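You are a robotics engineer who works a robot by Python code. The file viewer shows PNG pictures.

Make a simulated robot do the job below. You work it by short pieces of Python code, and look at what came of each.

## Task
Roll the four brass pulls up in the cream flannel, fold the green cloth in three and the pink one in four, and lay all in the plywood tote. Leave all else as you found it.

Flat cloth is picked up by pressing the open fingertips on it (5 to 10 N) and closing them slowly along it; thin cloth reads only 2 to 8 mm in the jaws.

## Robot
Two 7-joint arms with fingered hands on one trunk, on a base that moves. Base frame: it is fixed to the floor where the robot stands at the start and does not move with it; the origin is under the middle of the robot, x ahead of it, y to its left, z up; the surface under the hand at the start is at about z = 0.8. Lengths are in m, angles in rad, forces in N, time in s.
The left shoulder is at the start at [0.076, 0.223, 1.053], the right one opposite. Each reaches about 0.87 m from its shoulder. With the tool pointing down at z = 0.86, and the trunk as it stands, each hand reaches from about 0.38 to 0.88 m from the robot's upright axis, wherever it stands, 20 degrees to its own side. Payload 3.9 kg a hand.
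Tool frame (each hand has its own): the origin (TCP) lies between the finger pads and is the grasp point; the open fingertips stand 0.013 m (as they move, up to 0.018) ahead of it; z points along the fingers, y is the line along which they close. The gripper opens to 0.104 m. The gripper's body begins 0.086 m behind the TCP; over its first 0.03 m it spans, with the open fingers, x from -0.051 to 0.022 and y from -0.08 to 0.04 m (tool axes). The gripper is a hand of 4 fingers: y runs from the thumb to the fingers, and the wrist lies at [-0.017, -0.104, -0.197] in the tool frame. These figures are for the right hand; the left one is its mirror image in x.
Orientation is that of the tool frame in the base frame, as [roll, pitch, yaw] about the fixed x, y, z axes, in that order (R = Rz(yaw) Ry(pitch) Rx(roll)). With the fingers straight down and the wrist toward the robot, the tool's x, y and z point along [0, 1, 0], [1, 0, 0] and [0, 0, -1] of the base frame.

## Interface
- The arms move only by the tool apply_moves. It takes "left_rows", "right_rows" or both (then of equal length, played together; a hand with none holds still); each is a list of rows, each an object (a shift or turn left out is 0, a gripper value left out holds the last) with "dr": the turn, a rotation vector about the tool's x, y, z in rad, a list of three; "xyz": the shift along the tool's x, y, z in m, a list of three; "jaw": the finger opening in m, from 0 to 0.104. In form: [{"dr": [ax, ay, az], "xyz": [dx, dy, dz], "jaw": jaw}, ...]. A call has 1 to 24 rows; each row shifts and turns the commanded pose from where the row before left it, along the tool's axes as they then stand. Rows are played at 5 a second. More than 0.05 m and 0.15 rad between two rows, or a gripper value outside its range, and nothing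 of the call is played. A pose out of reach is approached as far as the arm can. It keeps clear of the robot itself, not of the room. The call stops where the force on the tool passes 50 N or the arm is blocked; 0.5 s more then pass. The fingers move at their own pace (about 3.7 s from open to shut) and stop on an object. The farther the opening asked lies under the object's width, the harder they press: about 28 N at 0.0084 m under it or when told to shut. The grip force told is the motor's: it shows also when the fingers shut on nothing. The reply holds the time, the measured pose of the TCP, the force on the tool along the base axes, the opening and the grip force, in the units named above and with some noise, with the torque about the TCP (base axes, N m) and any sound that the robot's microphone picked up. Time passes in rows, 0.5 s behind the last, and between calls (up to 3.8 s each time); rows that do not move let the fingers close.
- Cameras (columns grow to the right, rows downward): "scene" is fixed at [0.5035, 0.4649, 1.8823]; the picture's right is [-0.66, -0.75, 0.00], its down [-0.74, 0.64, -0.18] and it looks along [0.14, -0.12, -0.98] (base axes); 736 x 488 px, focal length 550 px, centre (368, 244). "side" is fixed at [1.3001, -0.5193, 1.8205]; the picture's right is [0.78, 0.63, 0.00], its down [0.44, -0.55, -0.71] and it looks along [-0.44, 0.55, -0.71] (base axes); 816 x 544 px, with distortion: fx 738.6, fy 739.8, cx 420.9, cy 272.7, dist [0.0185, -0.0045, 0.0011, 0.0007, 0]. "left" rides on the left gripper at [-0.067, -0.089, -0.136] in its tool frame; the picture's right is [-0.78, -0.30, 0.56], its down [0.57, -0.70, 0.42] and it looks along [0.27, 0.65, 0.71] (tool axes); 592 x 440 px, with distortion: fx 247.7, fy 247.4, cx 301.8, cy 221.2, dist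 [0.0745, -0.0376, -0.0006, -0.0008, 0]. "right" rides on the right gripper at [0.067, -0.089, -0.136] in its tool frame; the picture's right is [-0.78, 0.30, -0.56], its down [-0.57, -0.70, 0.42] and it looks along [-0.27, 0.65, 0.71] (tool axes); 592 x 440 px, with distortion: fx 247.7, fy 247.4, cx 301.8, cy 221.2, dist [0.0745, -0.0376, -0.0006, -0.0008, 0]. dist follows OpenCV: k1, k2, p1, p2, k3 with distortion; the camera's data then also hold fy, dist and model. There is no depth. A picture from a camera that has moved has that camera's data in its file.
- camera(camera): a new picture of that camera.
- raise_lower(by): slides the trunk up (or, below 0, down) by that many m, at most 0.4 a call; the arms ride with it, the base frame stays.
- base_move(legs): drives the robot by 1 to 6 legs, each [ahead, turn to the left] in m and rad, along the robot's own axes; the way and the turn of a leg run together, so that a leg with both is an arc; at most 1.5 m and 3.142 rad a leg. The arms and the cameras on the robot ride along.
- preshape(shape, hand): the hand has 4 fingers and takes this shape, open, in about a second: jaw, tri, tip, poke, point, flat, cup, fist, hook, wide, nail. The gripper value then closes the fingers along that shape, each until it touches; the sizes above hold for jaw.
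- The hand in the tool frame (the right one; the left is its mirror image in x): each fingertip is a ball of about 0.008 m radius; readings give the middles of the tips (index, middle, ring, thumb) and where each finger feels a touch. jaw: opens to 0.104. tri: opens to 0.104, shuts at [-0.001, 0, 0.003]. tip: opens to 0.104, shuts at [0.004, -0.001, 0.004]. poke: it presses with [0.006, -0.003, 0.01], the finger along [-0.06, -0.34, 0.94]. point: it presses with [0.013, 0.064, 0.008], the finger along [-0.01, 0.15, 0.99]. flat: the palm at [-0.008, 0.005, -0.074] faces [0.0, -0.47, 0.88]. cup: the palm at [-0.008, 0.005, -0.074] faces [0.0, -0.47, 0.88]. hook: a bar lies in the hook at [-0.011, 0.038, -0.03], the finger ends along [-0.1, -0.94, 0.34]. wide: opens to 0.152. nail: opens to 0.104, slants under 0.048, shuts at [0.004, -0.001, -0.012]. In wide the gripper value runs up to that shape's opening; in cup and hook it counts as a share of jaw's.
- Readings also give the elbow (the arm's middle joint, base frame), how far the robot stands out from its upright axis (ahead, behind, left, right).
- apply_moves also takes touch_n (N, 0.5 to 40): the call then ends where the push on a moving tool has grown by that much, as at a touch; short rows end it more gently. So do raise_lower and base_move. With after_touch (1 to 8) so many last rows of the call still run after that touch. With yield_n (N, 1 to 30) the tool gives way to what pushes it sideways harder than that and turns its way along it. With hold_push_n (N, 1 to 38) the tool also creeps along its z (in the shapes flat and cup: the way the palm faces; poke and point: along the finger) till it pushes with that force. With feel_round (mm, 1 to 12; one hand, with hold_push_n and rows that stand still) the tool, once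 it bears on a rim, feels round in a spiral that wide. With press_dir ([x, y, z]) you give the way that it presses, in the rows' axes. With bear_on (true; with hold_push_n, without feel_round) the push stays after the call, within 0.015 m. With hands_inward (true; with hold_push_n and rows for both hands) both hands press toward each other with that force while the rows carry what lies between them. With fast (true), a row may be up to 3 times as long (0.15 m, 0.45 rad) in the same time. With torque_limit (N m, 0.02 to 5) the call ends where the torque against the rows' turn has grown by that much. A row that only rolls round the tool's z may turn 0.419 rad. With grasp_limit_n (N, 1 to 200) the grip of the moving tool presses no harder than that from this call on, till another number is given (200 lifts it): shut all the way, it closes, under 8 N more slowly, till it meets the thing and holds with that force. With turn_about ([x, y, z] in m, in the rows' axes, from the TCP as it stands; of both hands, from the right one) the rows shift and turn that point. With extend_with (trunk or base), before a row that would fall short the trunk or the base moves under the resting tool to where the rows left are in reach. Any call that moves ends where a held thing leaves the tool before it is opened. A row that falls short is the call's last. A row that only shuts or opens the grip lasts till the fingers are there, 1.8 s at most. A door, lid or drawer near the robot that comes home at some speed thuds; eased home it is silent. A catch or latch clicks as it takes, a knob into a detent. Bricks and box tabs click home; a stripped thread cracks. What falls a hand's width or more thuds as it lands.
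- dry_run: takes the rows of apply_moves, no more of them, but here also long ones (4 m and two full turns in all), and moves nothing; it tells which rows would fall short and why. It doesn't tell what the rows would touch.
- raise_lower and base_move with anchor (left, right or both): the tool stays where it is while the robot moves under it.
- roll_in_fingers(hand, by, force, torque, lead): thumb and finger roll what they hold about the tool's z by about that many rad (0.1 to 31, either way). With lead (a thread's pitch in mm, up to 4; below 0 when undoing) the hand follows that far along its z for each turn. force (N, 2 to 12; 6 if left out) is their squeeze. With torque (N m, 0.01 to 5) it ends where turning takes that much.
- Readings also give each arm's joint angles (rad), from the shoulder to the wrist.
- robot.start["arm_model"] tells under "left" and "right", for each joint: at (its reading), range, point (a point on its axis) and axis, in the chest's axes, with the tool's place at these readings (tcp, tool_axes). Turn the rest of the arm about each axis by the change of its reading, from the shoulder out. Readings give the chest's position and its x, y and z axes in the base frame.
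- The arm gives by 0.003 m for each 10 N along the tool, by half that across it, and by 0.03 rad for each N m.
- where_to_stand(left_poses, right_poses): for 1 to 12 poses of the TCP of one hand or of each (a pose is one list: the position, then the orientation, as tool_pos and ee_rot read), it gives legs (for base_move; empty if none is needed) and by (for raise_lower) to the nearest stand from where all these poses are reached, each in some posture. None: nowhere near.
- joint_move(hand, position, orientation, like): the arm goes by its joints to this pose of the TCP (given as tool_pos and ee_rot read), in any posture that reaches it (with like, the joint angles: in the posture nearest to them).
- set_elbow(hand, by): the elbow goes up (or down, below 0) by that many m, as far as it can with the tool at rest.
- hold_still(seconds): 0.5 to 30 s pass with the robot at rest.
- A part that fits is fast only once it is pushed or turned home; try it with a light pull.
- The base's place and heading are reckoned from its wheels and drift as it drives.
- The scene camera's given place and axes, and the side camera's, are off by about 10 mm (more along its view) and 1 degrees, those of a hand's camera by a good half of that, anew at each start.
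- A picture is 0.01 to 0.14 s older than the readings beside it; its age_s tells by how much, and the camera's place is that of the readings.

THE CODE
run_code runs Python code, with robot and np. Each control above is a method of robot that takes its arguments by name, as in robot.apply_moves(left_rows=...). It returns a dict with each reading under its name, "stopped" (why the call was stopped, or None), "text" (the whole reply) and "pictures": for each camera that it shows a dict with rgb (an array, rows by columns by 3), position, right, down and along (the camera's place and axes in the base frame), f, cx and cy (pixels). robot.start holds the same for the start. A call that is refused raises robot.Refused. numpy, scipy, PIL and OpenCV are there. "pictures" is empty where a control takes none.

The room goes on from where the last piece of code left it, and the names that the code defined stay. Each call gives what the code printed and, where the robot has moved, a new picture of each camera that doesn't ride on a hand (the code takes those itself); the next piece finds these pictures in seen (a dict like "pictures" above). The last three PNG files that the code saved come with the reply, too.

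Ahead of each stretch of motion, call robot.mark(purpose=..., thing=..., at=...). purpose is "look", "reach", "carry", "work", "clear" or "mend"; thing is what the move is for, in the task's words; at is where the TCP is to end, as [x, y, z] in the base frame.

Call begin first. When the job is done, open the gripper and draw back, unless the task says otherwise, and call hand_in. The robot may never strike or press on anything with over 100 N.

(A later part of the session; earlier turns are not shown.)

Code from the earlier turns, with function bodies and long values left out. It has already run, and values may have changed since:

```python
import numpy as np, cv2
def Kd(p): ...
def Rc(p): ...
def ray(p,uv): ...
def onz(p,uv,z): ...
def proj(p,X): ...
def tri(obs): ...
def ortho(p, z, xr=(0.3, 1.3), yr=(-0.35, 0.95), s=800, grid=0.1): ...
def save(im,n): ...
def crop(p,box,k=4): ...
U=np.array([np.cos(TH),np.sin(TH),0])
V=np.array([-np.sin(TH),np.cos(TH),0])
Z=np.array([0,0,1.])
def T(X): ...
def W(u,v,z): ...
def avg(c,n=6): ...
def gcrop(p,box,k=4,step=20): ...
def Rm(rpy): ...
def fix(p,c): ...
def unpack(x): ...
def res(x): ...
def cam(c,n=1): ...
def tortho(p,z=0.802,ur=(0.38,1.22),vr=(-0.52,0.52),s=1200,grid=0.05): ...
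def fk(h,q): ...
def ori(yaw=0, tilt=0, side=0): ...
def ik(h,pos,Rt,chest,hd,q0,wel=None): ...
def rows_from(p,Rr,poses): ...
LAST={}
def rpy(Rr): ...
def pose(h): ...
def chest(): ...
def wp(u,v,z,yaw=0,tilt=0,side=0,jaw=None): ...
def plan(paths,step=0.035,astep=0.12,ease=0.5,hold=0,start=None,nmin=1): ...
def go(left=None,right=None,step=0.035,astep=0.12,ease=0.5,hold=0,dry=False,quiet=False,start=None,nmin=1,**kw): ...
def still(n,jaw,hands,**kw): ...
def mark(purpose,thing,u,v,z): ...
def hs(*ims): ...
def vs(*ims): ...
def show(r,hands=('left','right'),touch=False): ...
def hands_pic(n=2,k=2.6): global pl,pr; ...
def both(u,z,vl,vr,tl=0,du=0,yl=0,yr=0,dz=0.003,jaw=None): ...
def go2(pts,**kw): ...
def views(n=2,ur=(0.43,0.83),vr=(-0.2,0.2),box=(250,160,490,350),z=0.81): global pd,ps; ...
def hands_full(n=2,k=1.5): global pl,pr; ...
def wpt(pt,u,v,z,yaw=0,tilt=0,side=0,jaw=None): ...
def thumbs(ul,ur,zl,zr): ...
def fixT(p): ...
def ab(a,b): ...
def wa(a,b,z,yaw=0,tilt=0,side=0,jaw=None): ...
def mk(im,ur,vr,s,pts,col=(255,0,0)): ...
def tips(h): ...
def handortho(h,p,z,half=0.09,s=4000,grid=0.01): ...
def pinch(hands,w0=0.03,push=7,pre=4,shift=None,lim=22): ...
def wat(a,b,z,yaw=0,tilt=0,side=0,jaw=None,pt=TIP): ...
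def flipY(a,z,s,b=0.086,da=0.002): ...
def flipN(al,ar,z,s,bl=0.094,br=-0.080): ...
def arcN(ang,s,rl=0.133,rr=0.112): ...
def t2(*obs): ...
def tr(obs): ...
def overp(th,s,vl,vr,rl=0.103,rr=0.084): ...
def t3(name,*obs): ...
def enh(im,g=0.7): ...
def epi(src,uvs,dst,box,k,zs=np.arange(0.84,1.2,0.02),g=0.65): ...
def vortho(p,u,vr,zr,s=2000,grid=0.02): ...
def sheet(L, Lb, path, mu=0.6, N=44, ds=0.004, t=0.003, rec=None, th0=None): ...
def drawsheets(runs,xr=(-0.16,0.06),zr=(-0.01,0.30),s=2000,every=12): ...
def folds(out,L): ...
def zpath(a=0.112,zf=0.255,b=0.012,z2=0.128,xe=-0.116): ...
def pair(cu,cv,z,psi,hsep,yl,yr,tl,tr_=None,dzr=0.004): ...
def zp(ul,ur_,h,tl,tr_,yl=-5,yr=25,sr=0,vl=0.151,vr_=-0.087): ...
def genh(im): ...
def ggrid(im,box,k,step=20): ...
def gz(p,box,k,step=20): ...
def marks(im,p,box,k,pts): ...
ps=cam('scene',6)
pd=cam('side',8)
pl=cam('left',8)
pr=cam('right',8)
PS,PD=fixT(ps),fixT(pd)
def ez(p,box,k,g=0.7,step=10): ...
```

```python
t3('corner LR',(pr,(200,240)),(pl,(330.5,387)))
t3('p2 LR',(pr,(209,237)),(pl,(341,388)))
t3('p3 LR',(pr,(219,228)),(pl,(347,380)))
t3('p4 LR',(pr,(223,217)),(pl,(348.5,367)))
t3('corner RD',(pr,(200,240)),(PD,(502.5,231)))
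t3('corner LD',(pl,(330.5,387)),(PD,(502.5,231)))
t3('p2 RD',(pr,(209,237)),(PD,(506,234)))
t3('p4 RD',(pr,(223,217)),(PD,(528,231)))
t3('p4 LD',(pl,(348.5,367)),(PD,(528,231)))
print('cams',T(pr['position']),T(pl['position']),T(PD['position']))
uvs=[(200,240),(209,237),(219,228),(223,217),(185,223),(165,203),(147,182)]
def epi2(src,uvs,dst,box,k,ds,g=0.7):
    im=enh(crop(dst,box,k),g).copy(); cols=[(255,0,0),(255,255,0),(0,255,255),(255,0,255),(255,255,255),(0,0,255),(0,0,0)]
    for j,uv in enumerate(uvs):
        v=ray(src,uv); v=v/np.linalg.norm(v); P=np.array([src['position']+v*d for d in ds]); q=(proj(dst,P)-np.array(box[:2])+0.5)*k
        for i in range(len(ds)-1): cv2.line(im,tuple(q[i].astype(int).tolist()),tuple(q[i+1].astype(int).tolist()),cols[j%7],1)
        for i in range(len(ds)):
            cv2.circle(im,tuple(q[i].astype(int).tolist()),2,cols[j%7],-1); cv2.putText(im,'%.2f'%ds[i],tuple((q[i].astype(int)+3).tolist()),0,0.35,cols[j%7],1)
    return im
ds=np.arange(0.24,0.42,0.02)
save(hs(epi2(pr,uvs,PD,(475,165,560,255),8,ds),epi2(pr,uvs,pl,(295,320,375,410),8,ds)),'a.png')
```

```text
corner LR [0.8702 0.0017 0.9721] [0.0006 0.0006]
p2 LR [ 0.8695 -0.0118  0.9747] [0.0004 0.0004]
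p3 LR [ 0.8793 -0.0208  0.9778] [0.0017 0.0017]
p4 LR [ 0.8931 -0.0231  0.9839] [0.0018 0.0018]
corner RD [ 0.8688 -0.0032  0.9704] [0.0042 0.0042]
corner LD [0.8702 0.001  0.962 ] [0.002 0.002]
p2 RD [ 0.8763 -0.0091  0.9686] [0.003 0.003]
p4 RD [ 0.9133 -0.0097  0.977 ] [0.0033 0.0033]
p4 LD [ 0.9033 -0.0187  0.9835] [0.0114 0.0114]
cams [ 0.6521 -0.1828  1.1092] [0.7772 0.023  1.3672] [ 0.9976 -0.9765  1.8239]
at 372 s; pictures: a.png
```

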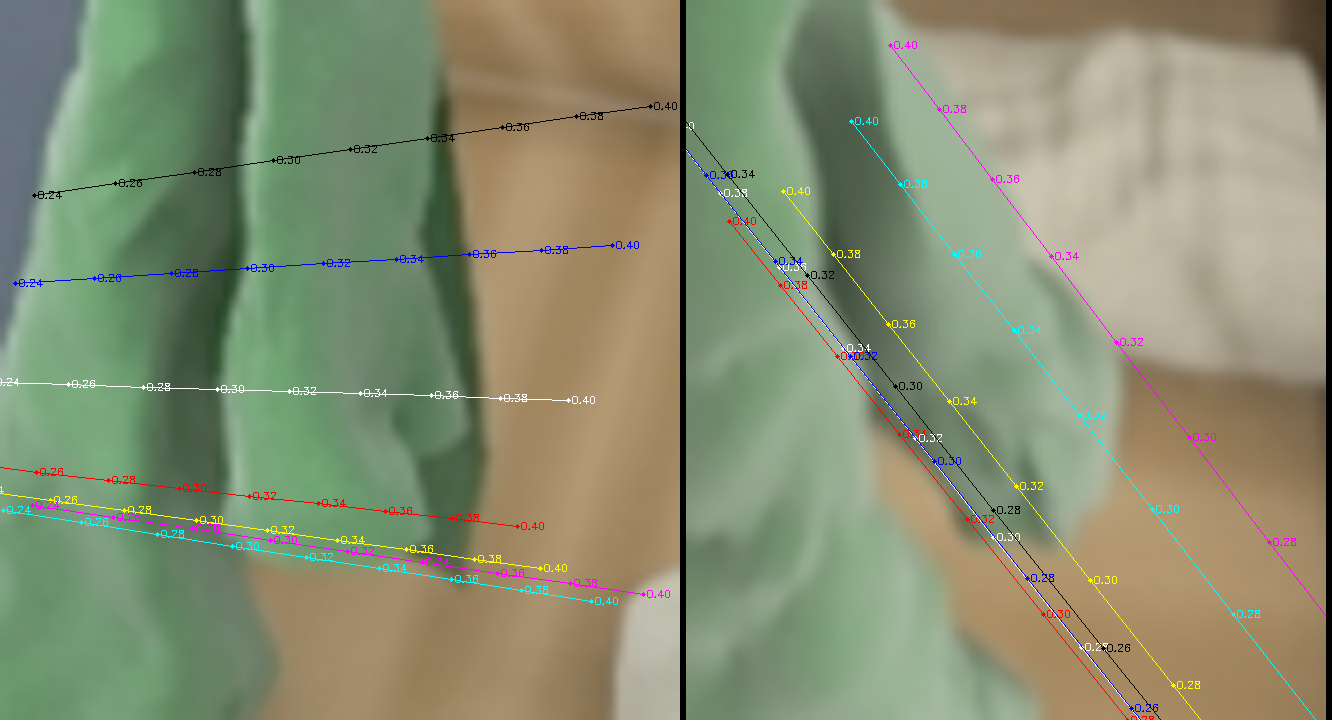

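```python
def gmask(p,kind='green'):
    im=cv2.GaussianBlur(p['rgb'],(0,0),0.6).astype(int); R_,G_,B_=im[...,0],im[...,1],im[...,2]
    if kind=='green': return ((G_-R_>8)&(G_-B_>8))
    return ((R_-G_>22)&(B_-G_>2))
def hull(cams,z,ur,vr,s=3000,kind='green'):
    us=ur[1]-(np.arange(int((ur[1]-ur[0])*s))+0.5)/s; vs_=vr[1]-(np.arange(int((vr[1]-vr[0])*s))+0.5)/s
    UU,VV=np.meshgrid(us,vs_,indexing='ij'); X=UU.ravel()[:,None]*U+VV.ravel()[:,None]*V+z*Z
    ch=[]
    for p in cams:
        m=gmask(p,kind).astype(np.float32); uv=proj(p,X).astype(np.float32).reshape(*UU.shape,2)
        ch.append(cv2.remap(m,uv[...,0],uv[...,1],cv2.INTER_LINEAR,borderValue=1.0))
    al=np.prod(ch,axis=0); im=np.dstack([c*70 for c in ch[:3]])+al[...,None]*150
    im=np.clip(im,0,255).astype(np.uint8).copy()
    for x in np.arange(np.ceil(ur[0]/0.02)*0.02,ur[1],0.02):
        r=int(round((ur[1]-x)*s)); cv2.line(im,(0,r),(im.shape[1],r),(90,90,90),1); cv2.putText(im,'%.2f'%x,(2,r-2),0,0.35,(255,255,0),1)
    for y in np.arange(np.ceil(vr[0]/0.02)*0.02,vr[1],0.02):
        c=int(round((vr[1]-y)*s)); cv2.line(im,(c,0),(c,im.shape[0]),(90,90,90),1); cv2.putText(im,'%.2f'%y,(c+2,12),0,0.35,(255,255,0),1)
    cv2.putText(im,'z=%.3f'%z,(40,im.shape[0]-8),0,0.6,(255,80,80),2)
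    return im
ur,vr=(0.77,0.97),(-0.06,0.14)
ims=[hull([pl,pr,PD],z,ur,vr,2400) for z in (1.12,1.04,0.99,0.95,0.90,0.85)]
save(vs(hs(*ims[:3]),hs(*ims[3:])),'a.png')
print(LAST['right_fingertips'],LAST['right_shape'])
```

```text
[[0.0089, 0.0243, 0.0047], [-0.0114, 0.025, 0.0047], [-0.0295, -0.0074, -0.0541], [0.0, -0.026, 0.0033]] tri
at 372 s; pictures: a.png
```

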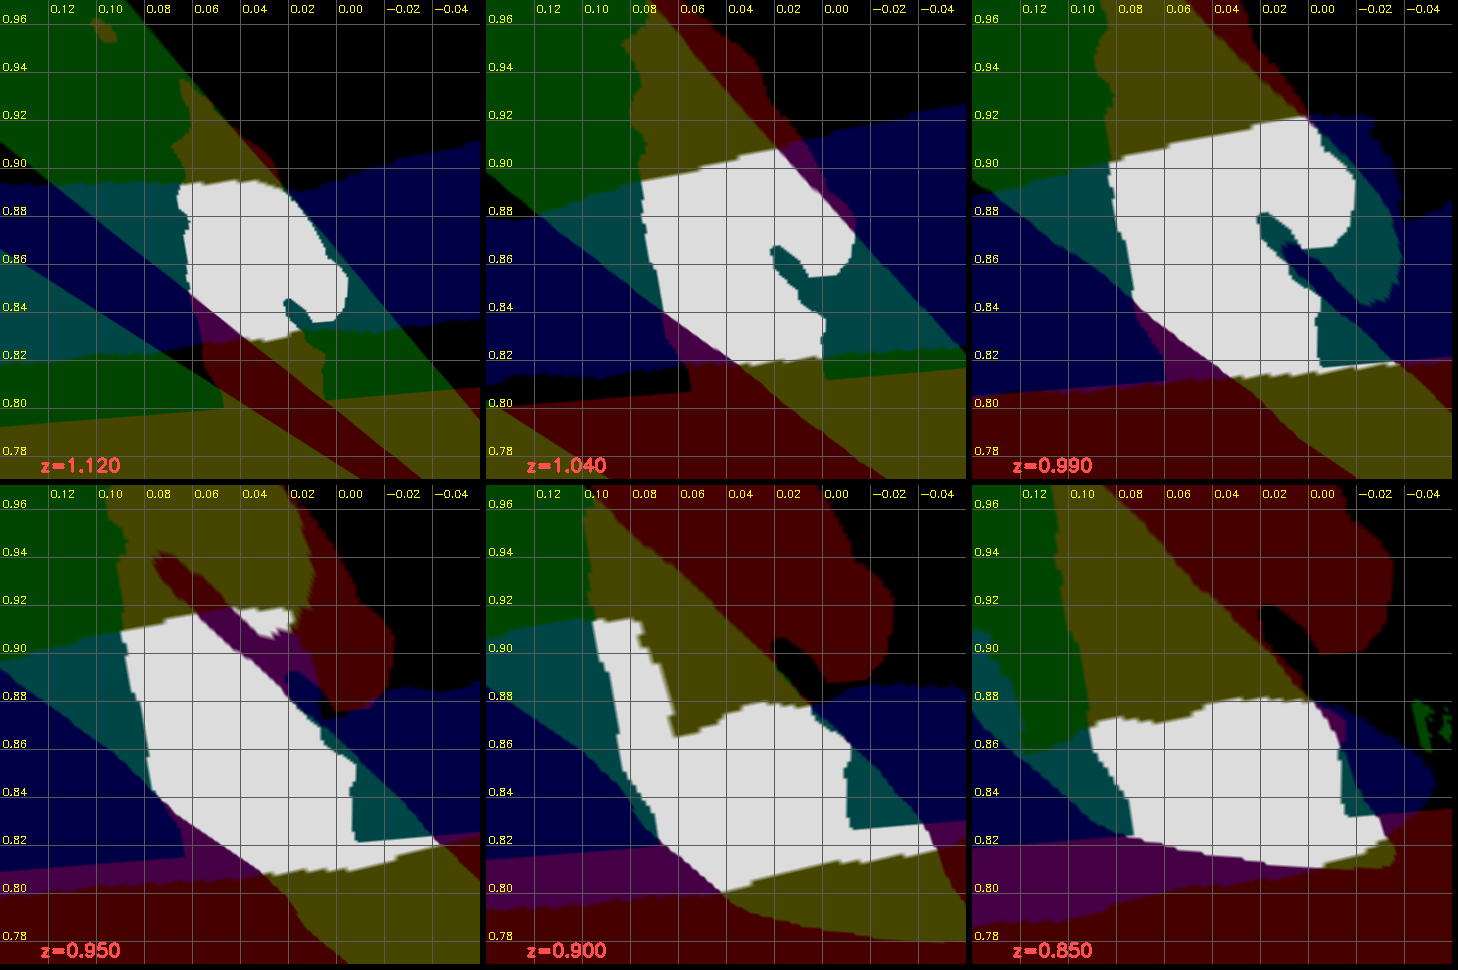

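```python
P=[wp(0.825,-0.06,0.992,-60,0,80,0.05)]
r=go(right=P,dry=True)
if 'every row' in r['text']:
    mark('reach','green cloth',0.825,-0.06,0.992)
    r=go(right=P,step=0.025)
    pl=cam('left',6); pr=cam('right',6); pd=cam('side',4); PD=fixT(pd)
    save(hs(ez(pr,(120,80,400,400),2.7,0.7,20),gz(pr,(120,80,400,400),2.7,20)),'a.png')
    save(hs(ez(pl,(270,270,430,440),4.5),ez(pd,(440,150,560,310),4.78)),'b.png')
```

```text
DRY 9 rows: every row is in reach
right fingertips at the last pose, as now bent (base frame): [[0.807, 0.252, 1.001], [0.805, 0.25, 0.981], [0.743, 0.221, 0.972], [0.765, 0.281, 0.992]]
t=374.7 stop=
  right T [ 0.824  -0.0596  0.9915] F [0.4 2.6 0.4] w 0.0488 gf 0.1 elb [ 0.33 -0.27  0.95] touch None
at 375 s; pictures: scene, side, a.png, b.png
```

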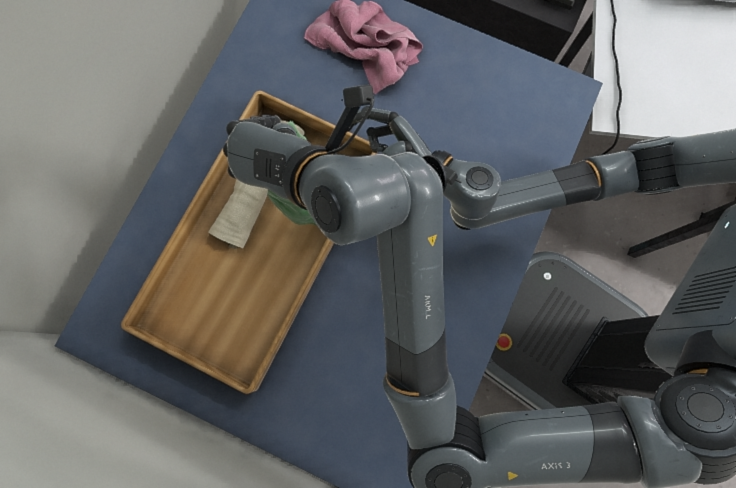

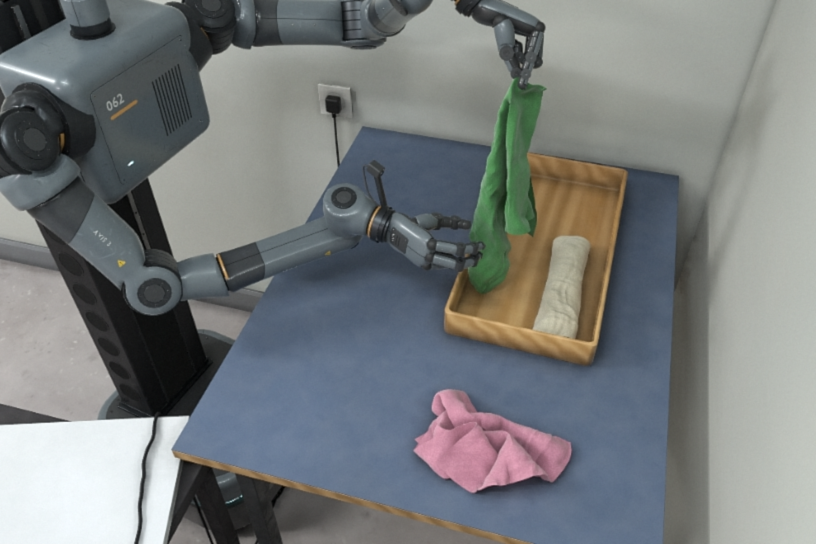

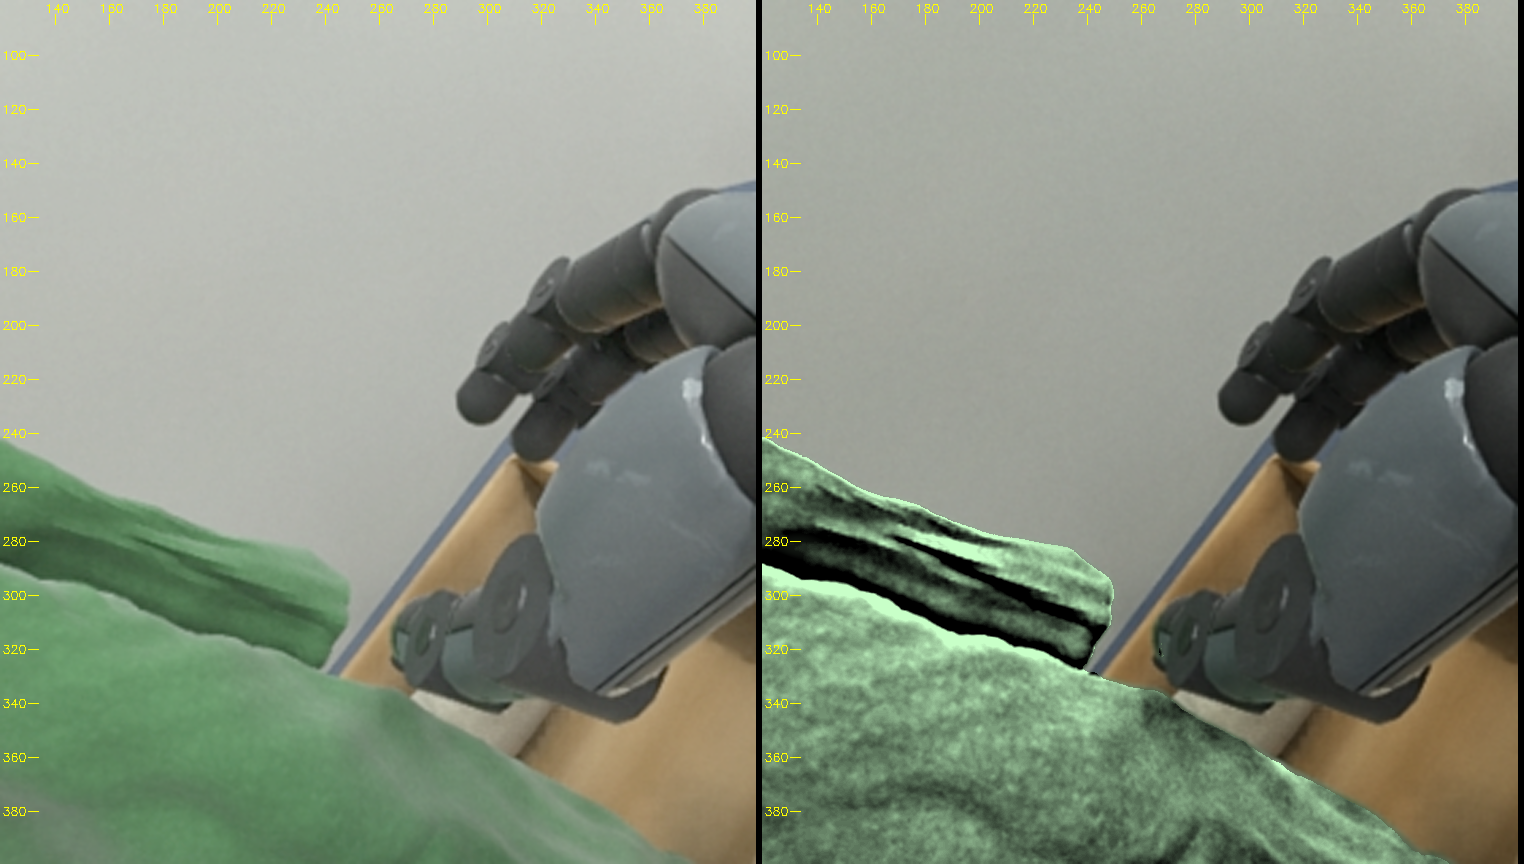

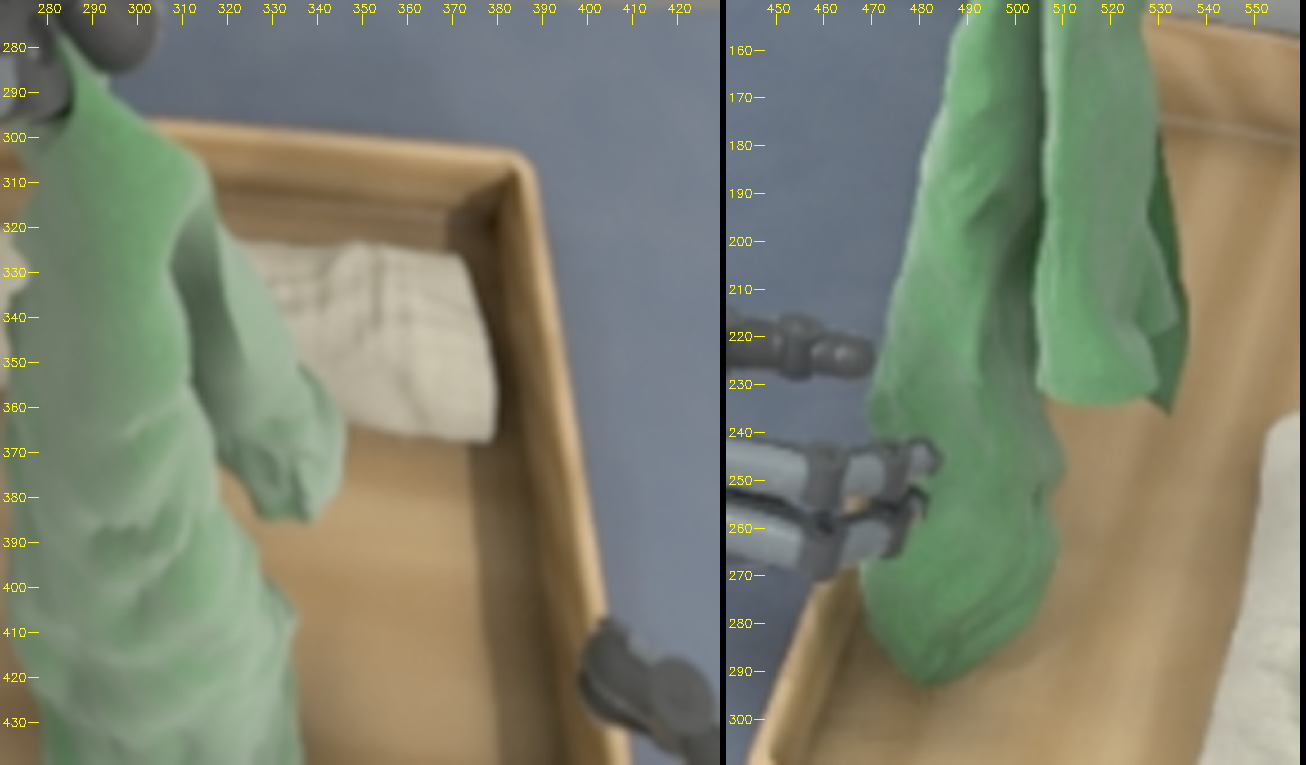

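```python
pl=cam('left',10); pr=cam('right',10); pd=cam('side',10); PD=fixT(pd)
def sharp(p,box,k,g=0.8,amt=2.5,sig=3):
    im=crop(p,box,k).astype(np.float32); b=cv2.GaussianBlur(im,(0,0),sig*k); im=np.clip(im+amt*(cv2.GaussianBlur(im,(0,0),0.4*k)-b),0,255).astype(np.uint8)
    return ggrid(enh(im,g),box,k,10 if k>4 else 20)
save(hs(sharp(pl,(265,265,360,400),7),sharp(pd,(485,70,555,245),5.4)),'a.png')
save(sharp(pr,(0,150,280,380),4),'b.png')
```

```text
at 375 s; pictures: a.png, b.png
```

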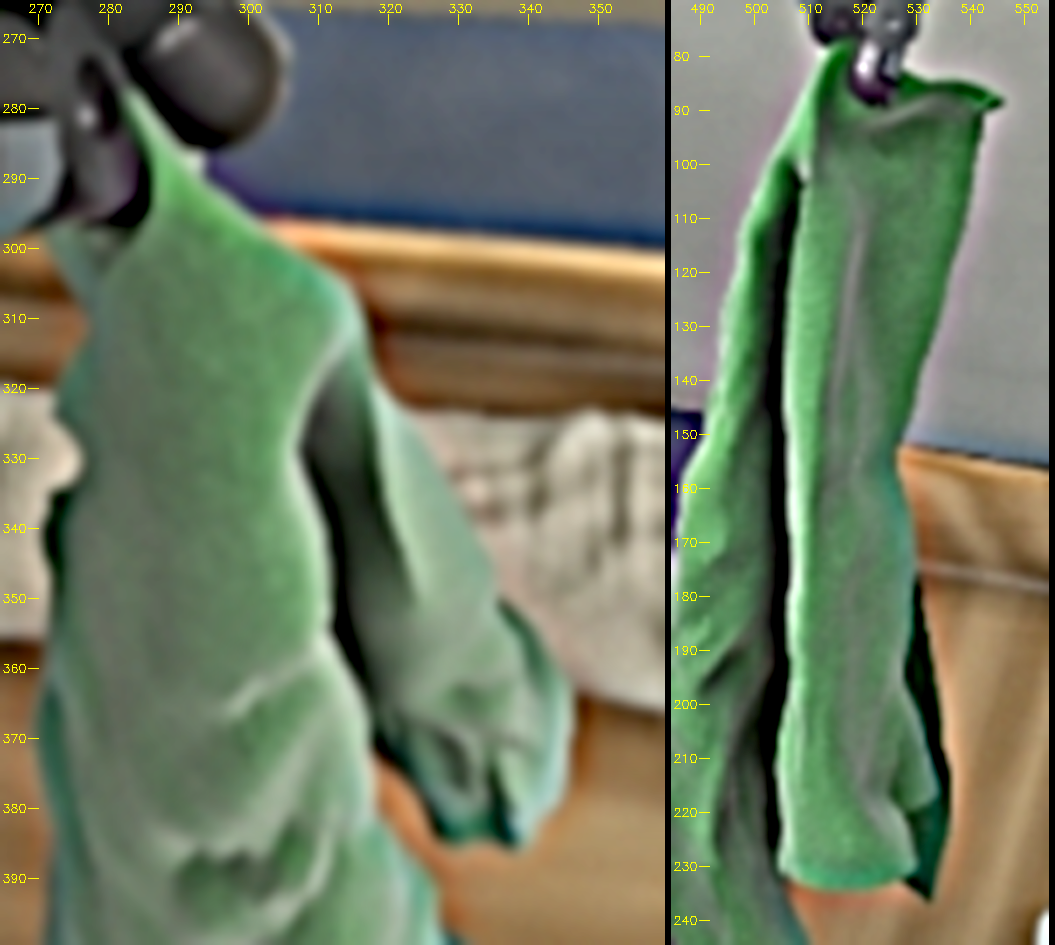

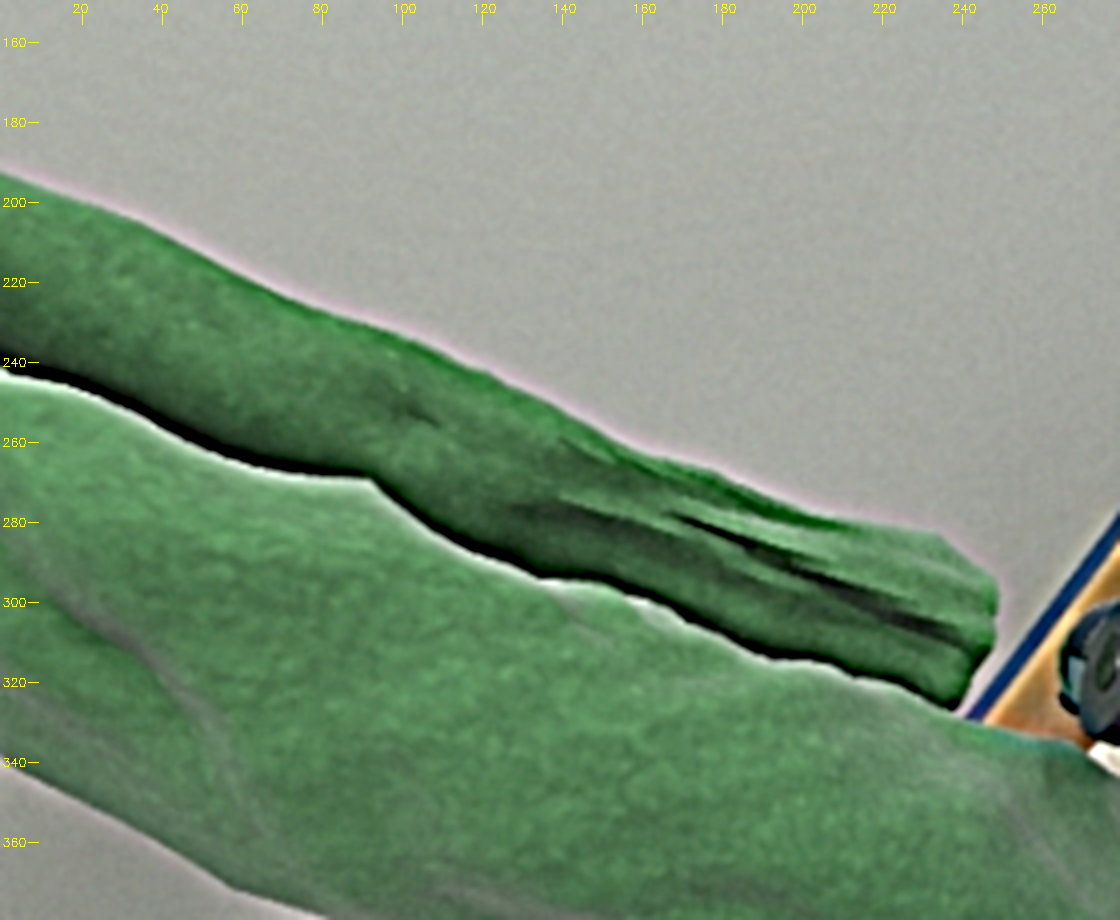

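```python
L=[wp(0.865,0.045,1.24,-10,4,-25),wp(0.85,0.045,1.255,-55,4,-5),wp(0.84,0.045,1.262,-98,4,15)]
R=[wp(0.805,-0.095,1.0,-40,3,74,0.045),wp(0.79,-0.115,1.015,-10,7,65,0.04),wp(0.785,-0.12,1.03,15,10,58,0.035)]
r=go(left=L,right=R,dry=True)
if 'every row' in r['text']:
    mark('reach','green cloth',0.785,-0.12,1.03)
    r=go(left=L,right=R,step=0.025,astep=0.11)
```

```text
DRY 22 rows: every row is in reach
left fingertips at the last pose, as now bent (base frame): [[0.751, 0.369, 1.259], [0.751, 0.371, 1.321], [0.766, 0.378, 1.332], [0.763, 0.37, 1.262]]
right fingertips at the last pose, as now bent (base frame): [[0.79, 0.218, 1.043], [0.8, 0.211, 1.025], [0.802, 0.139, 1.033], [0.743, 0.174, 1.023]]
t=380.0 stop=
  left T [0.8406 0.0455 1.2624] F [-0.5  0.3 -0.6] w 0.0 gf 13.0 elb [0.55 0.24 1.24] touch None
  right T [ 0.7856 -0.1199  1.0306] F [ 1.4  1.5 -0.2] w 0.0355 gf 0.1 elb [ 0.42 -0.46  1.21] touch None
at 380 s; pictures: scene, side
```

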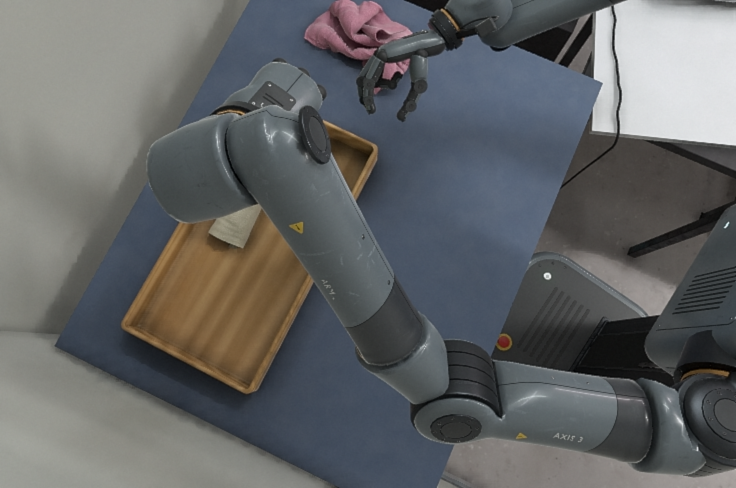

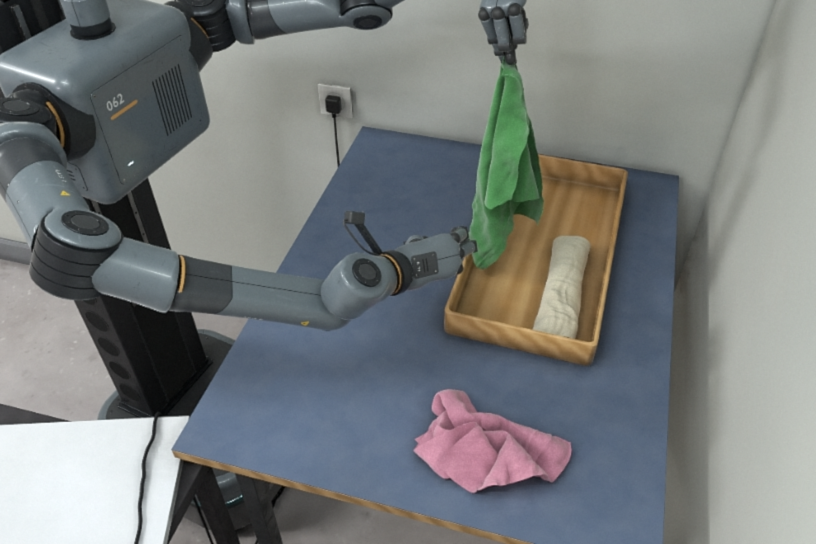

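```python
ps=cam('scene',4); pd=cam('side',6); pl=cam('left',6); pr=cam('right',6); PS,PD=fixT(ps),fixT(pd)
save(hs(sharp(pd,(440,40,570,320),3.3,amt=1.2),sharp(pr,(0,0,400,400),2.31,amt=1.2)),'a.png')
save(hs(ez(ps,(235,105,400,270),4.4,0.8,20),sharp(pl,(200,230,440,440),3.45,amt=1.2)),'b.png')
```

```text
at 381 s; pictures: a.png, b.png
```

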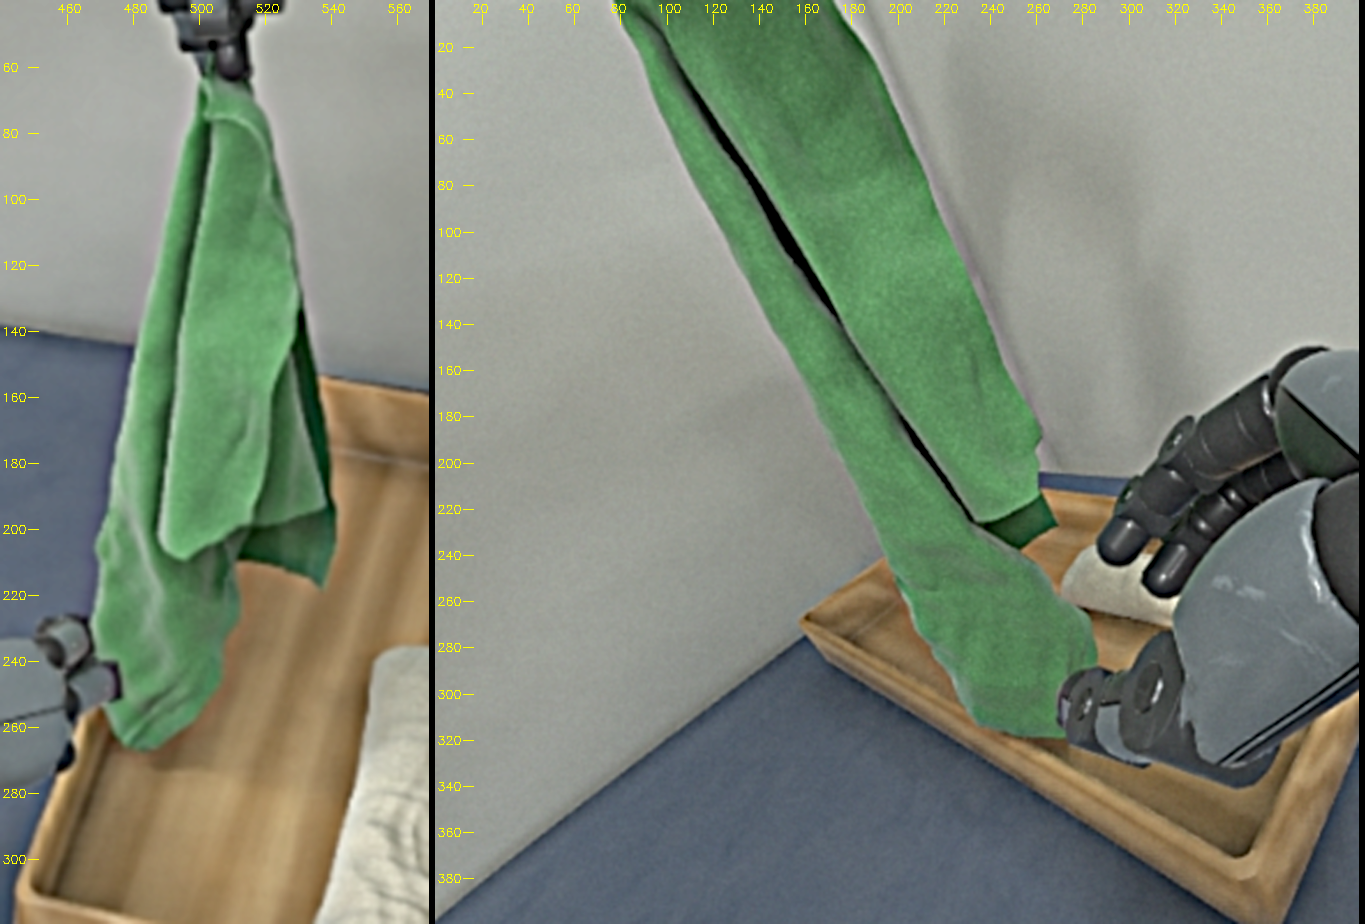

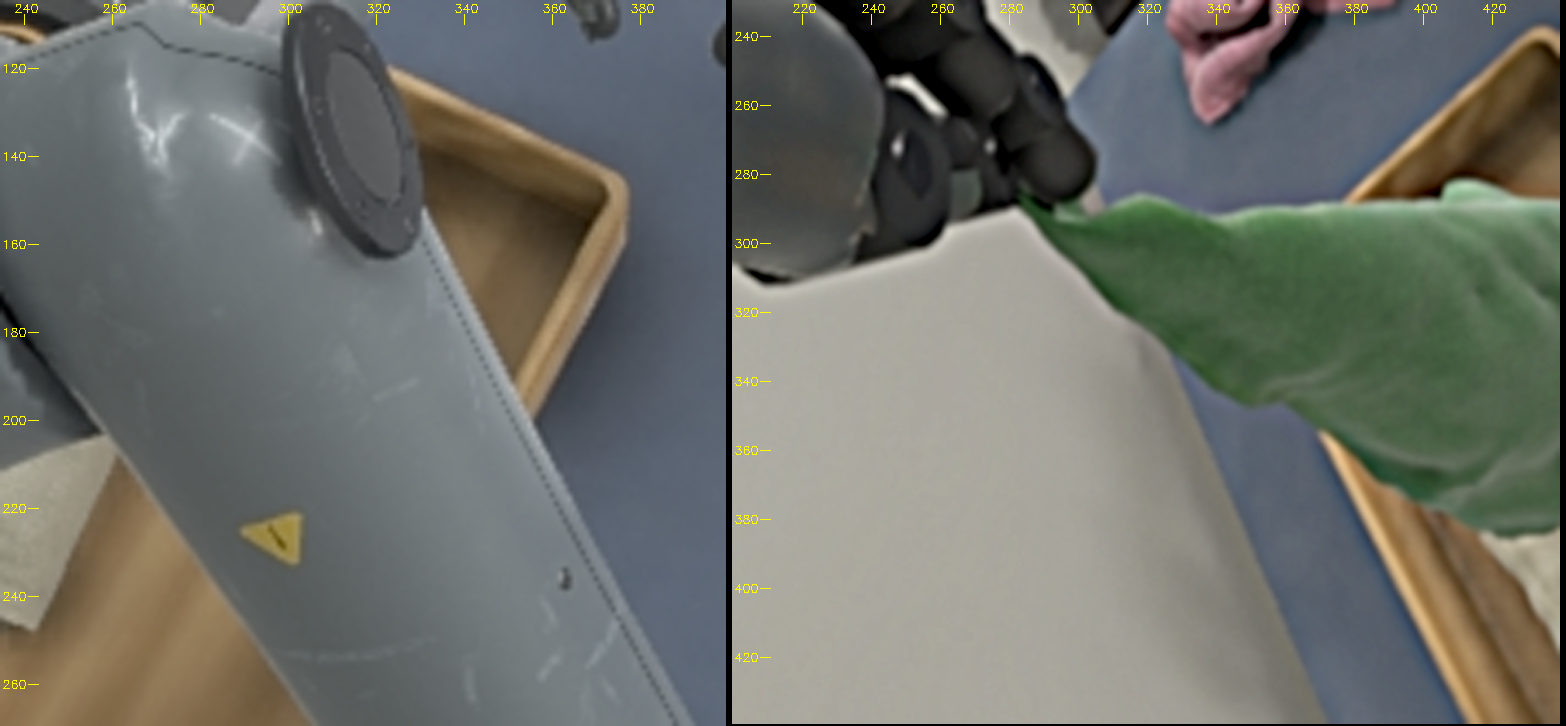

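```python
r=show(robot.hold_still(seconds=2.0))
ps=cam('scene',4); pd=cam('side',6); pl=cam('left',6); pr=cam('right',6); PS,PD=fixT(ps),fixT(pd)
save(hs(sharp(pd,(440,40,570,320),3.3,amt=1.2),sharp(pr,(0,0,400,400),2.31,amt=1.2)),'a.png')
save(hs(ez(pd,(480,30,545,110),9,0.8,10),ez(pl,(200,200,592,440),3,0.7,20)),'b.png')
```

```text
t=382.9 stop=
  left T [0.8405 0.0456 1.2623] F [-0.5  0.4 -0.6] w 0.0 gf 12.5 elb [0.55 0.24 1.24] touch None
  right T [ 0.7854 -0.12    1.0306] F [1.4 1.4 0. ] w 0.0355 gf 0.1 elb [ 0.41 -0.46  1.21] touch None
at 383 s; pictures: scene, side, a.png, b.png
```

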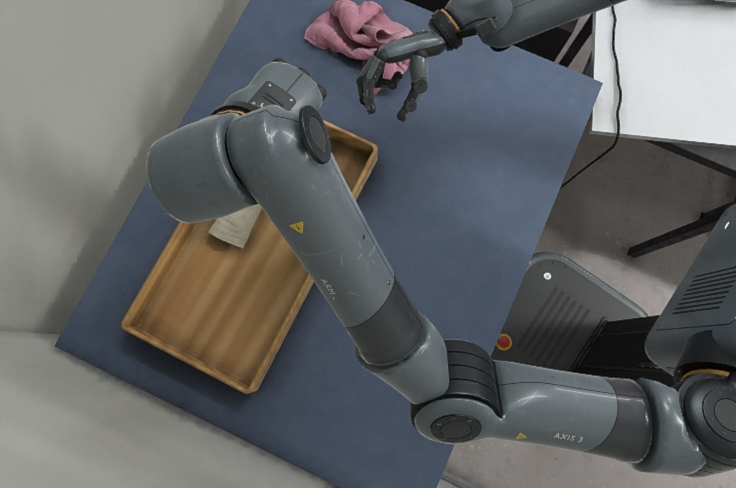

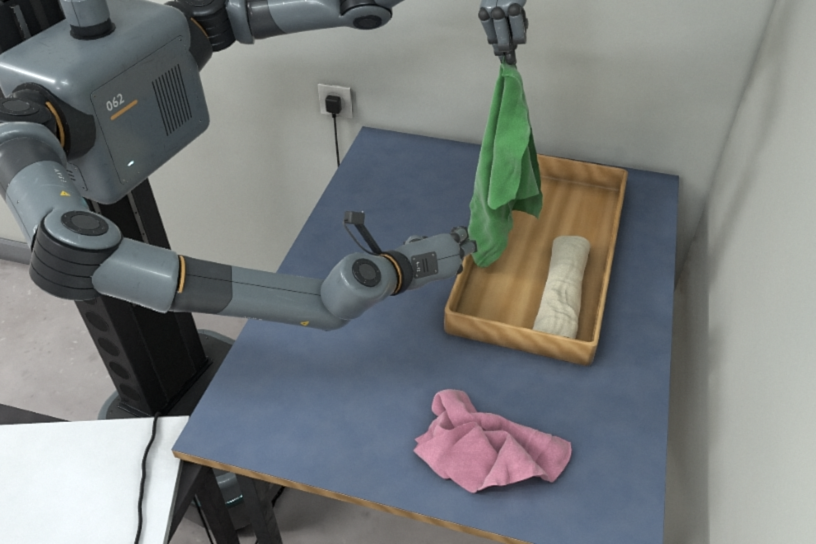

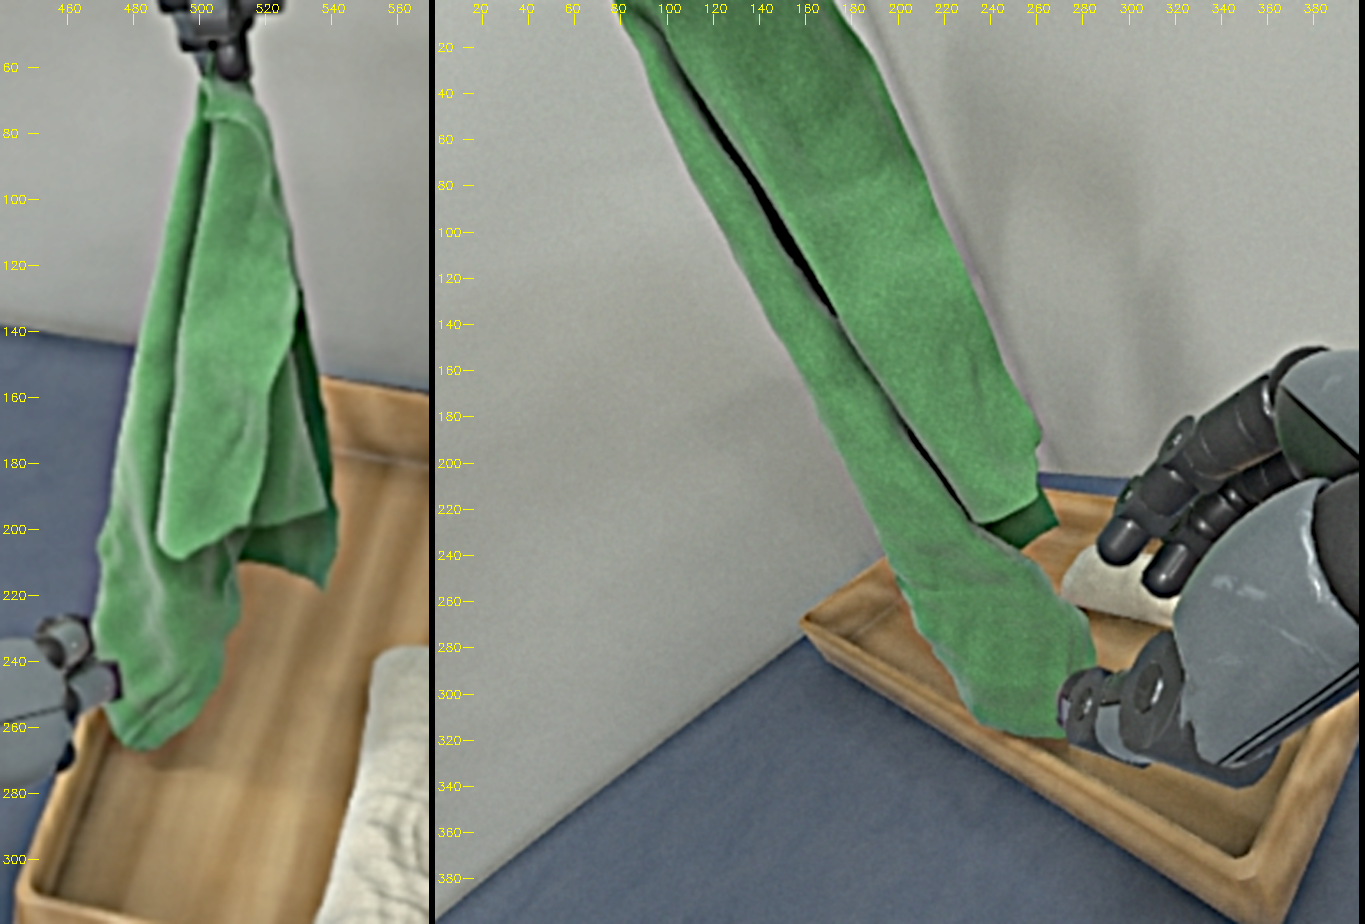

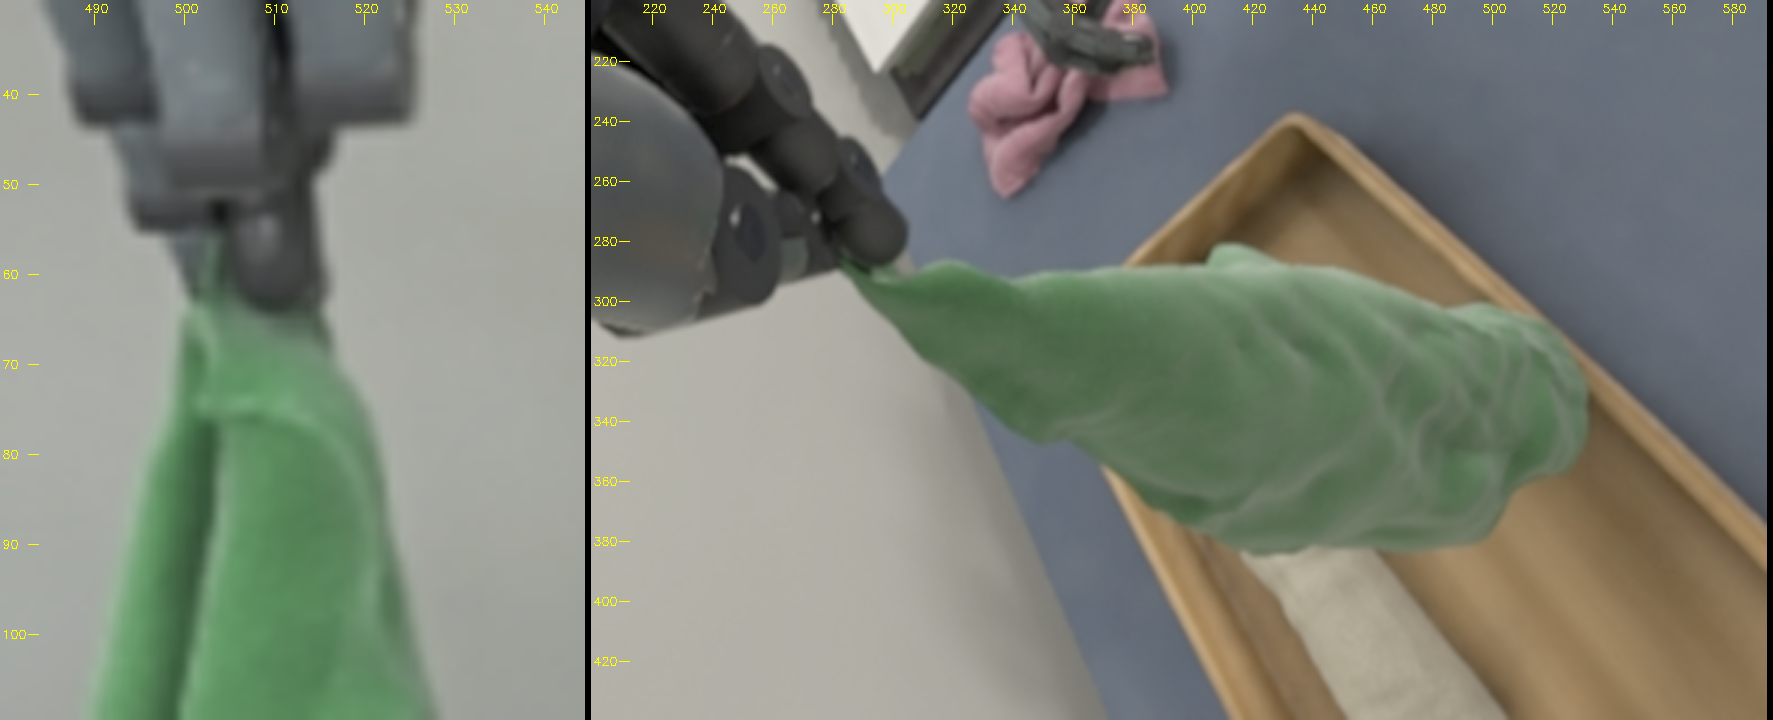

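```python
save(hs(epi2(pr,[(262,188),(260,214),(269,226),(235,226),(255,318),(283,268)],PD,(455,150,565,285),6.6,np.arange(0.2,0.42,0.02)),ez(pr,(190,150,300,330),4.95)),'a.png')
print(T(pr['position']))
t3('cornerTR',(pr,(262,188)),(PD,(538,194)))
t3('cornerBL',(pr,(269,226)),(PD,(537,218)))
t3('flute',(pr,(238,226)),(PD,(493,209)))
t3('flute2',(pr,(260,214)),(PD,(514,200)))
t3('bottom',(pl,(528,335)),(PD,(483,266)))
t3('flute L',(pl,(412,281)),(PD,(493,207)))
t3('spur',(pl,(318,286)),(PD,(502,74)))
```

```text
[ 0.704  -0.228   1.1361]
cornerTR [0.9158 0.0545 1.0145] [0.0008 0.0008]
cornerBL [0.9182 0.0811 0.9394] [0.0015 0.0015]
flute [0.8421 0.0241 0.9976] [0.0085 0.0085]
flute2 [0.8786 0.0377 0.9983] [0.0049 0.0049]
bottom [0.8228 0.0718 0.7965] [0.0049 0.0049]
flute L [ 0.8468 -0.0098  1.019 ] [0.0025 0.0025]
spur [0.837  0.0499 1.2369] [0.0025 0.0025]
at 383 s; pictures: a.png
```

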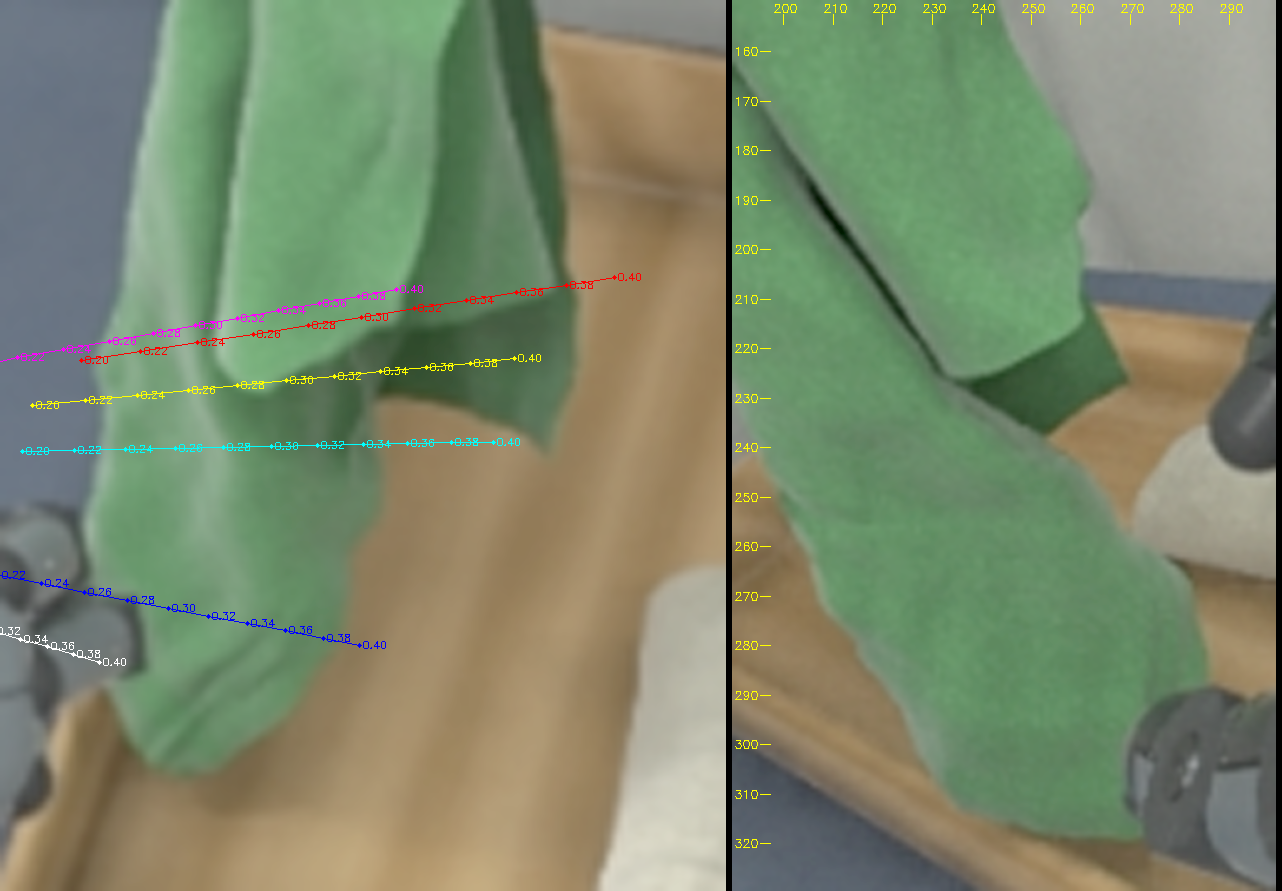

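```python
L=[wp(0.83,0.043,1.31,-98,4,18),wp(0.80,0.038,1.335,-98,4,18),wp(0.765,0.03,1.335,-98,4,15)]
R=[wp(0.78,-0.122,1.06,17,10,58,0.035),wp(0.765,-0.125,1.085,19,10,58,0.035),wp(0.75,-0.128,1.095,20,10,58,0.035)]
r=go(left=L,right=R,dry=True)
if 'every row' in r['text']:
    mark('reach','green cloth',0.75,-0.128,1.095)
    r=go(left=L,right=R,step=0.016)
```

```text
DRY 5 rows: every row is in reach
left fingertips at the last pose, as now bent (base frame): [[0.686, 0.327, 1.332], [0.687, 0.327, 1.394], [0.703, 0.335, 1.404], [0.7, 0.323, 1.336]]
right fingertips at the last pose, as now bent (base frame): [[0.753, 0.193, 1.105], [0.762, 0.187, 1.088], [0.777, 0.121, 1.097], [0.721, 0.156, 1.089]]
t=385.3 stop=
  left T [0.7644 0.0299 1.3346] F [-0.4  0.6 -0.8] w 0.0 gf 12.6 elb [0.53 0.27 1.26] touch None
  right T [ 0.7499 -0.1278  1.0956] F [ 1.4  1.2 -0.1] w 0.0355 gf 0.0 elb [ 0.39 -0.48  1.26] touch None
at 385 s; pictures: scene, side
```

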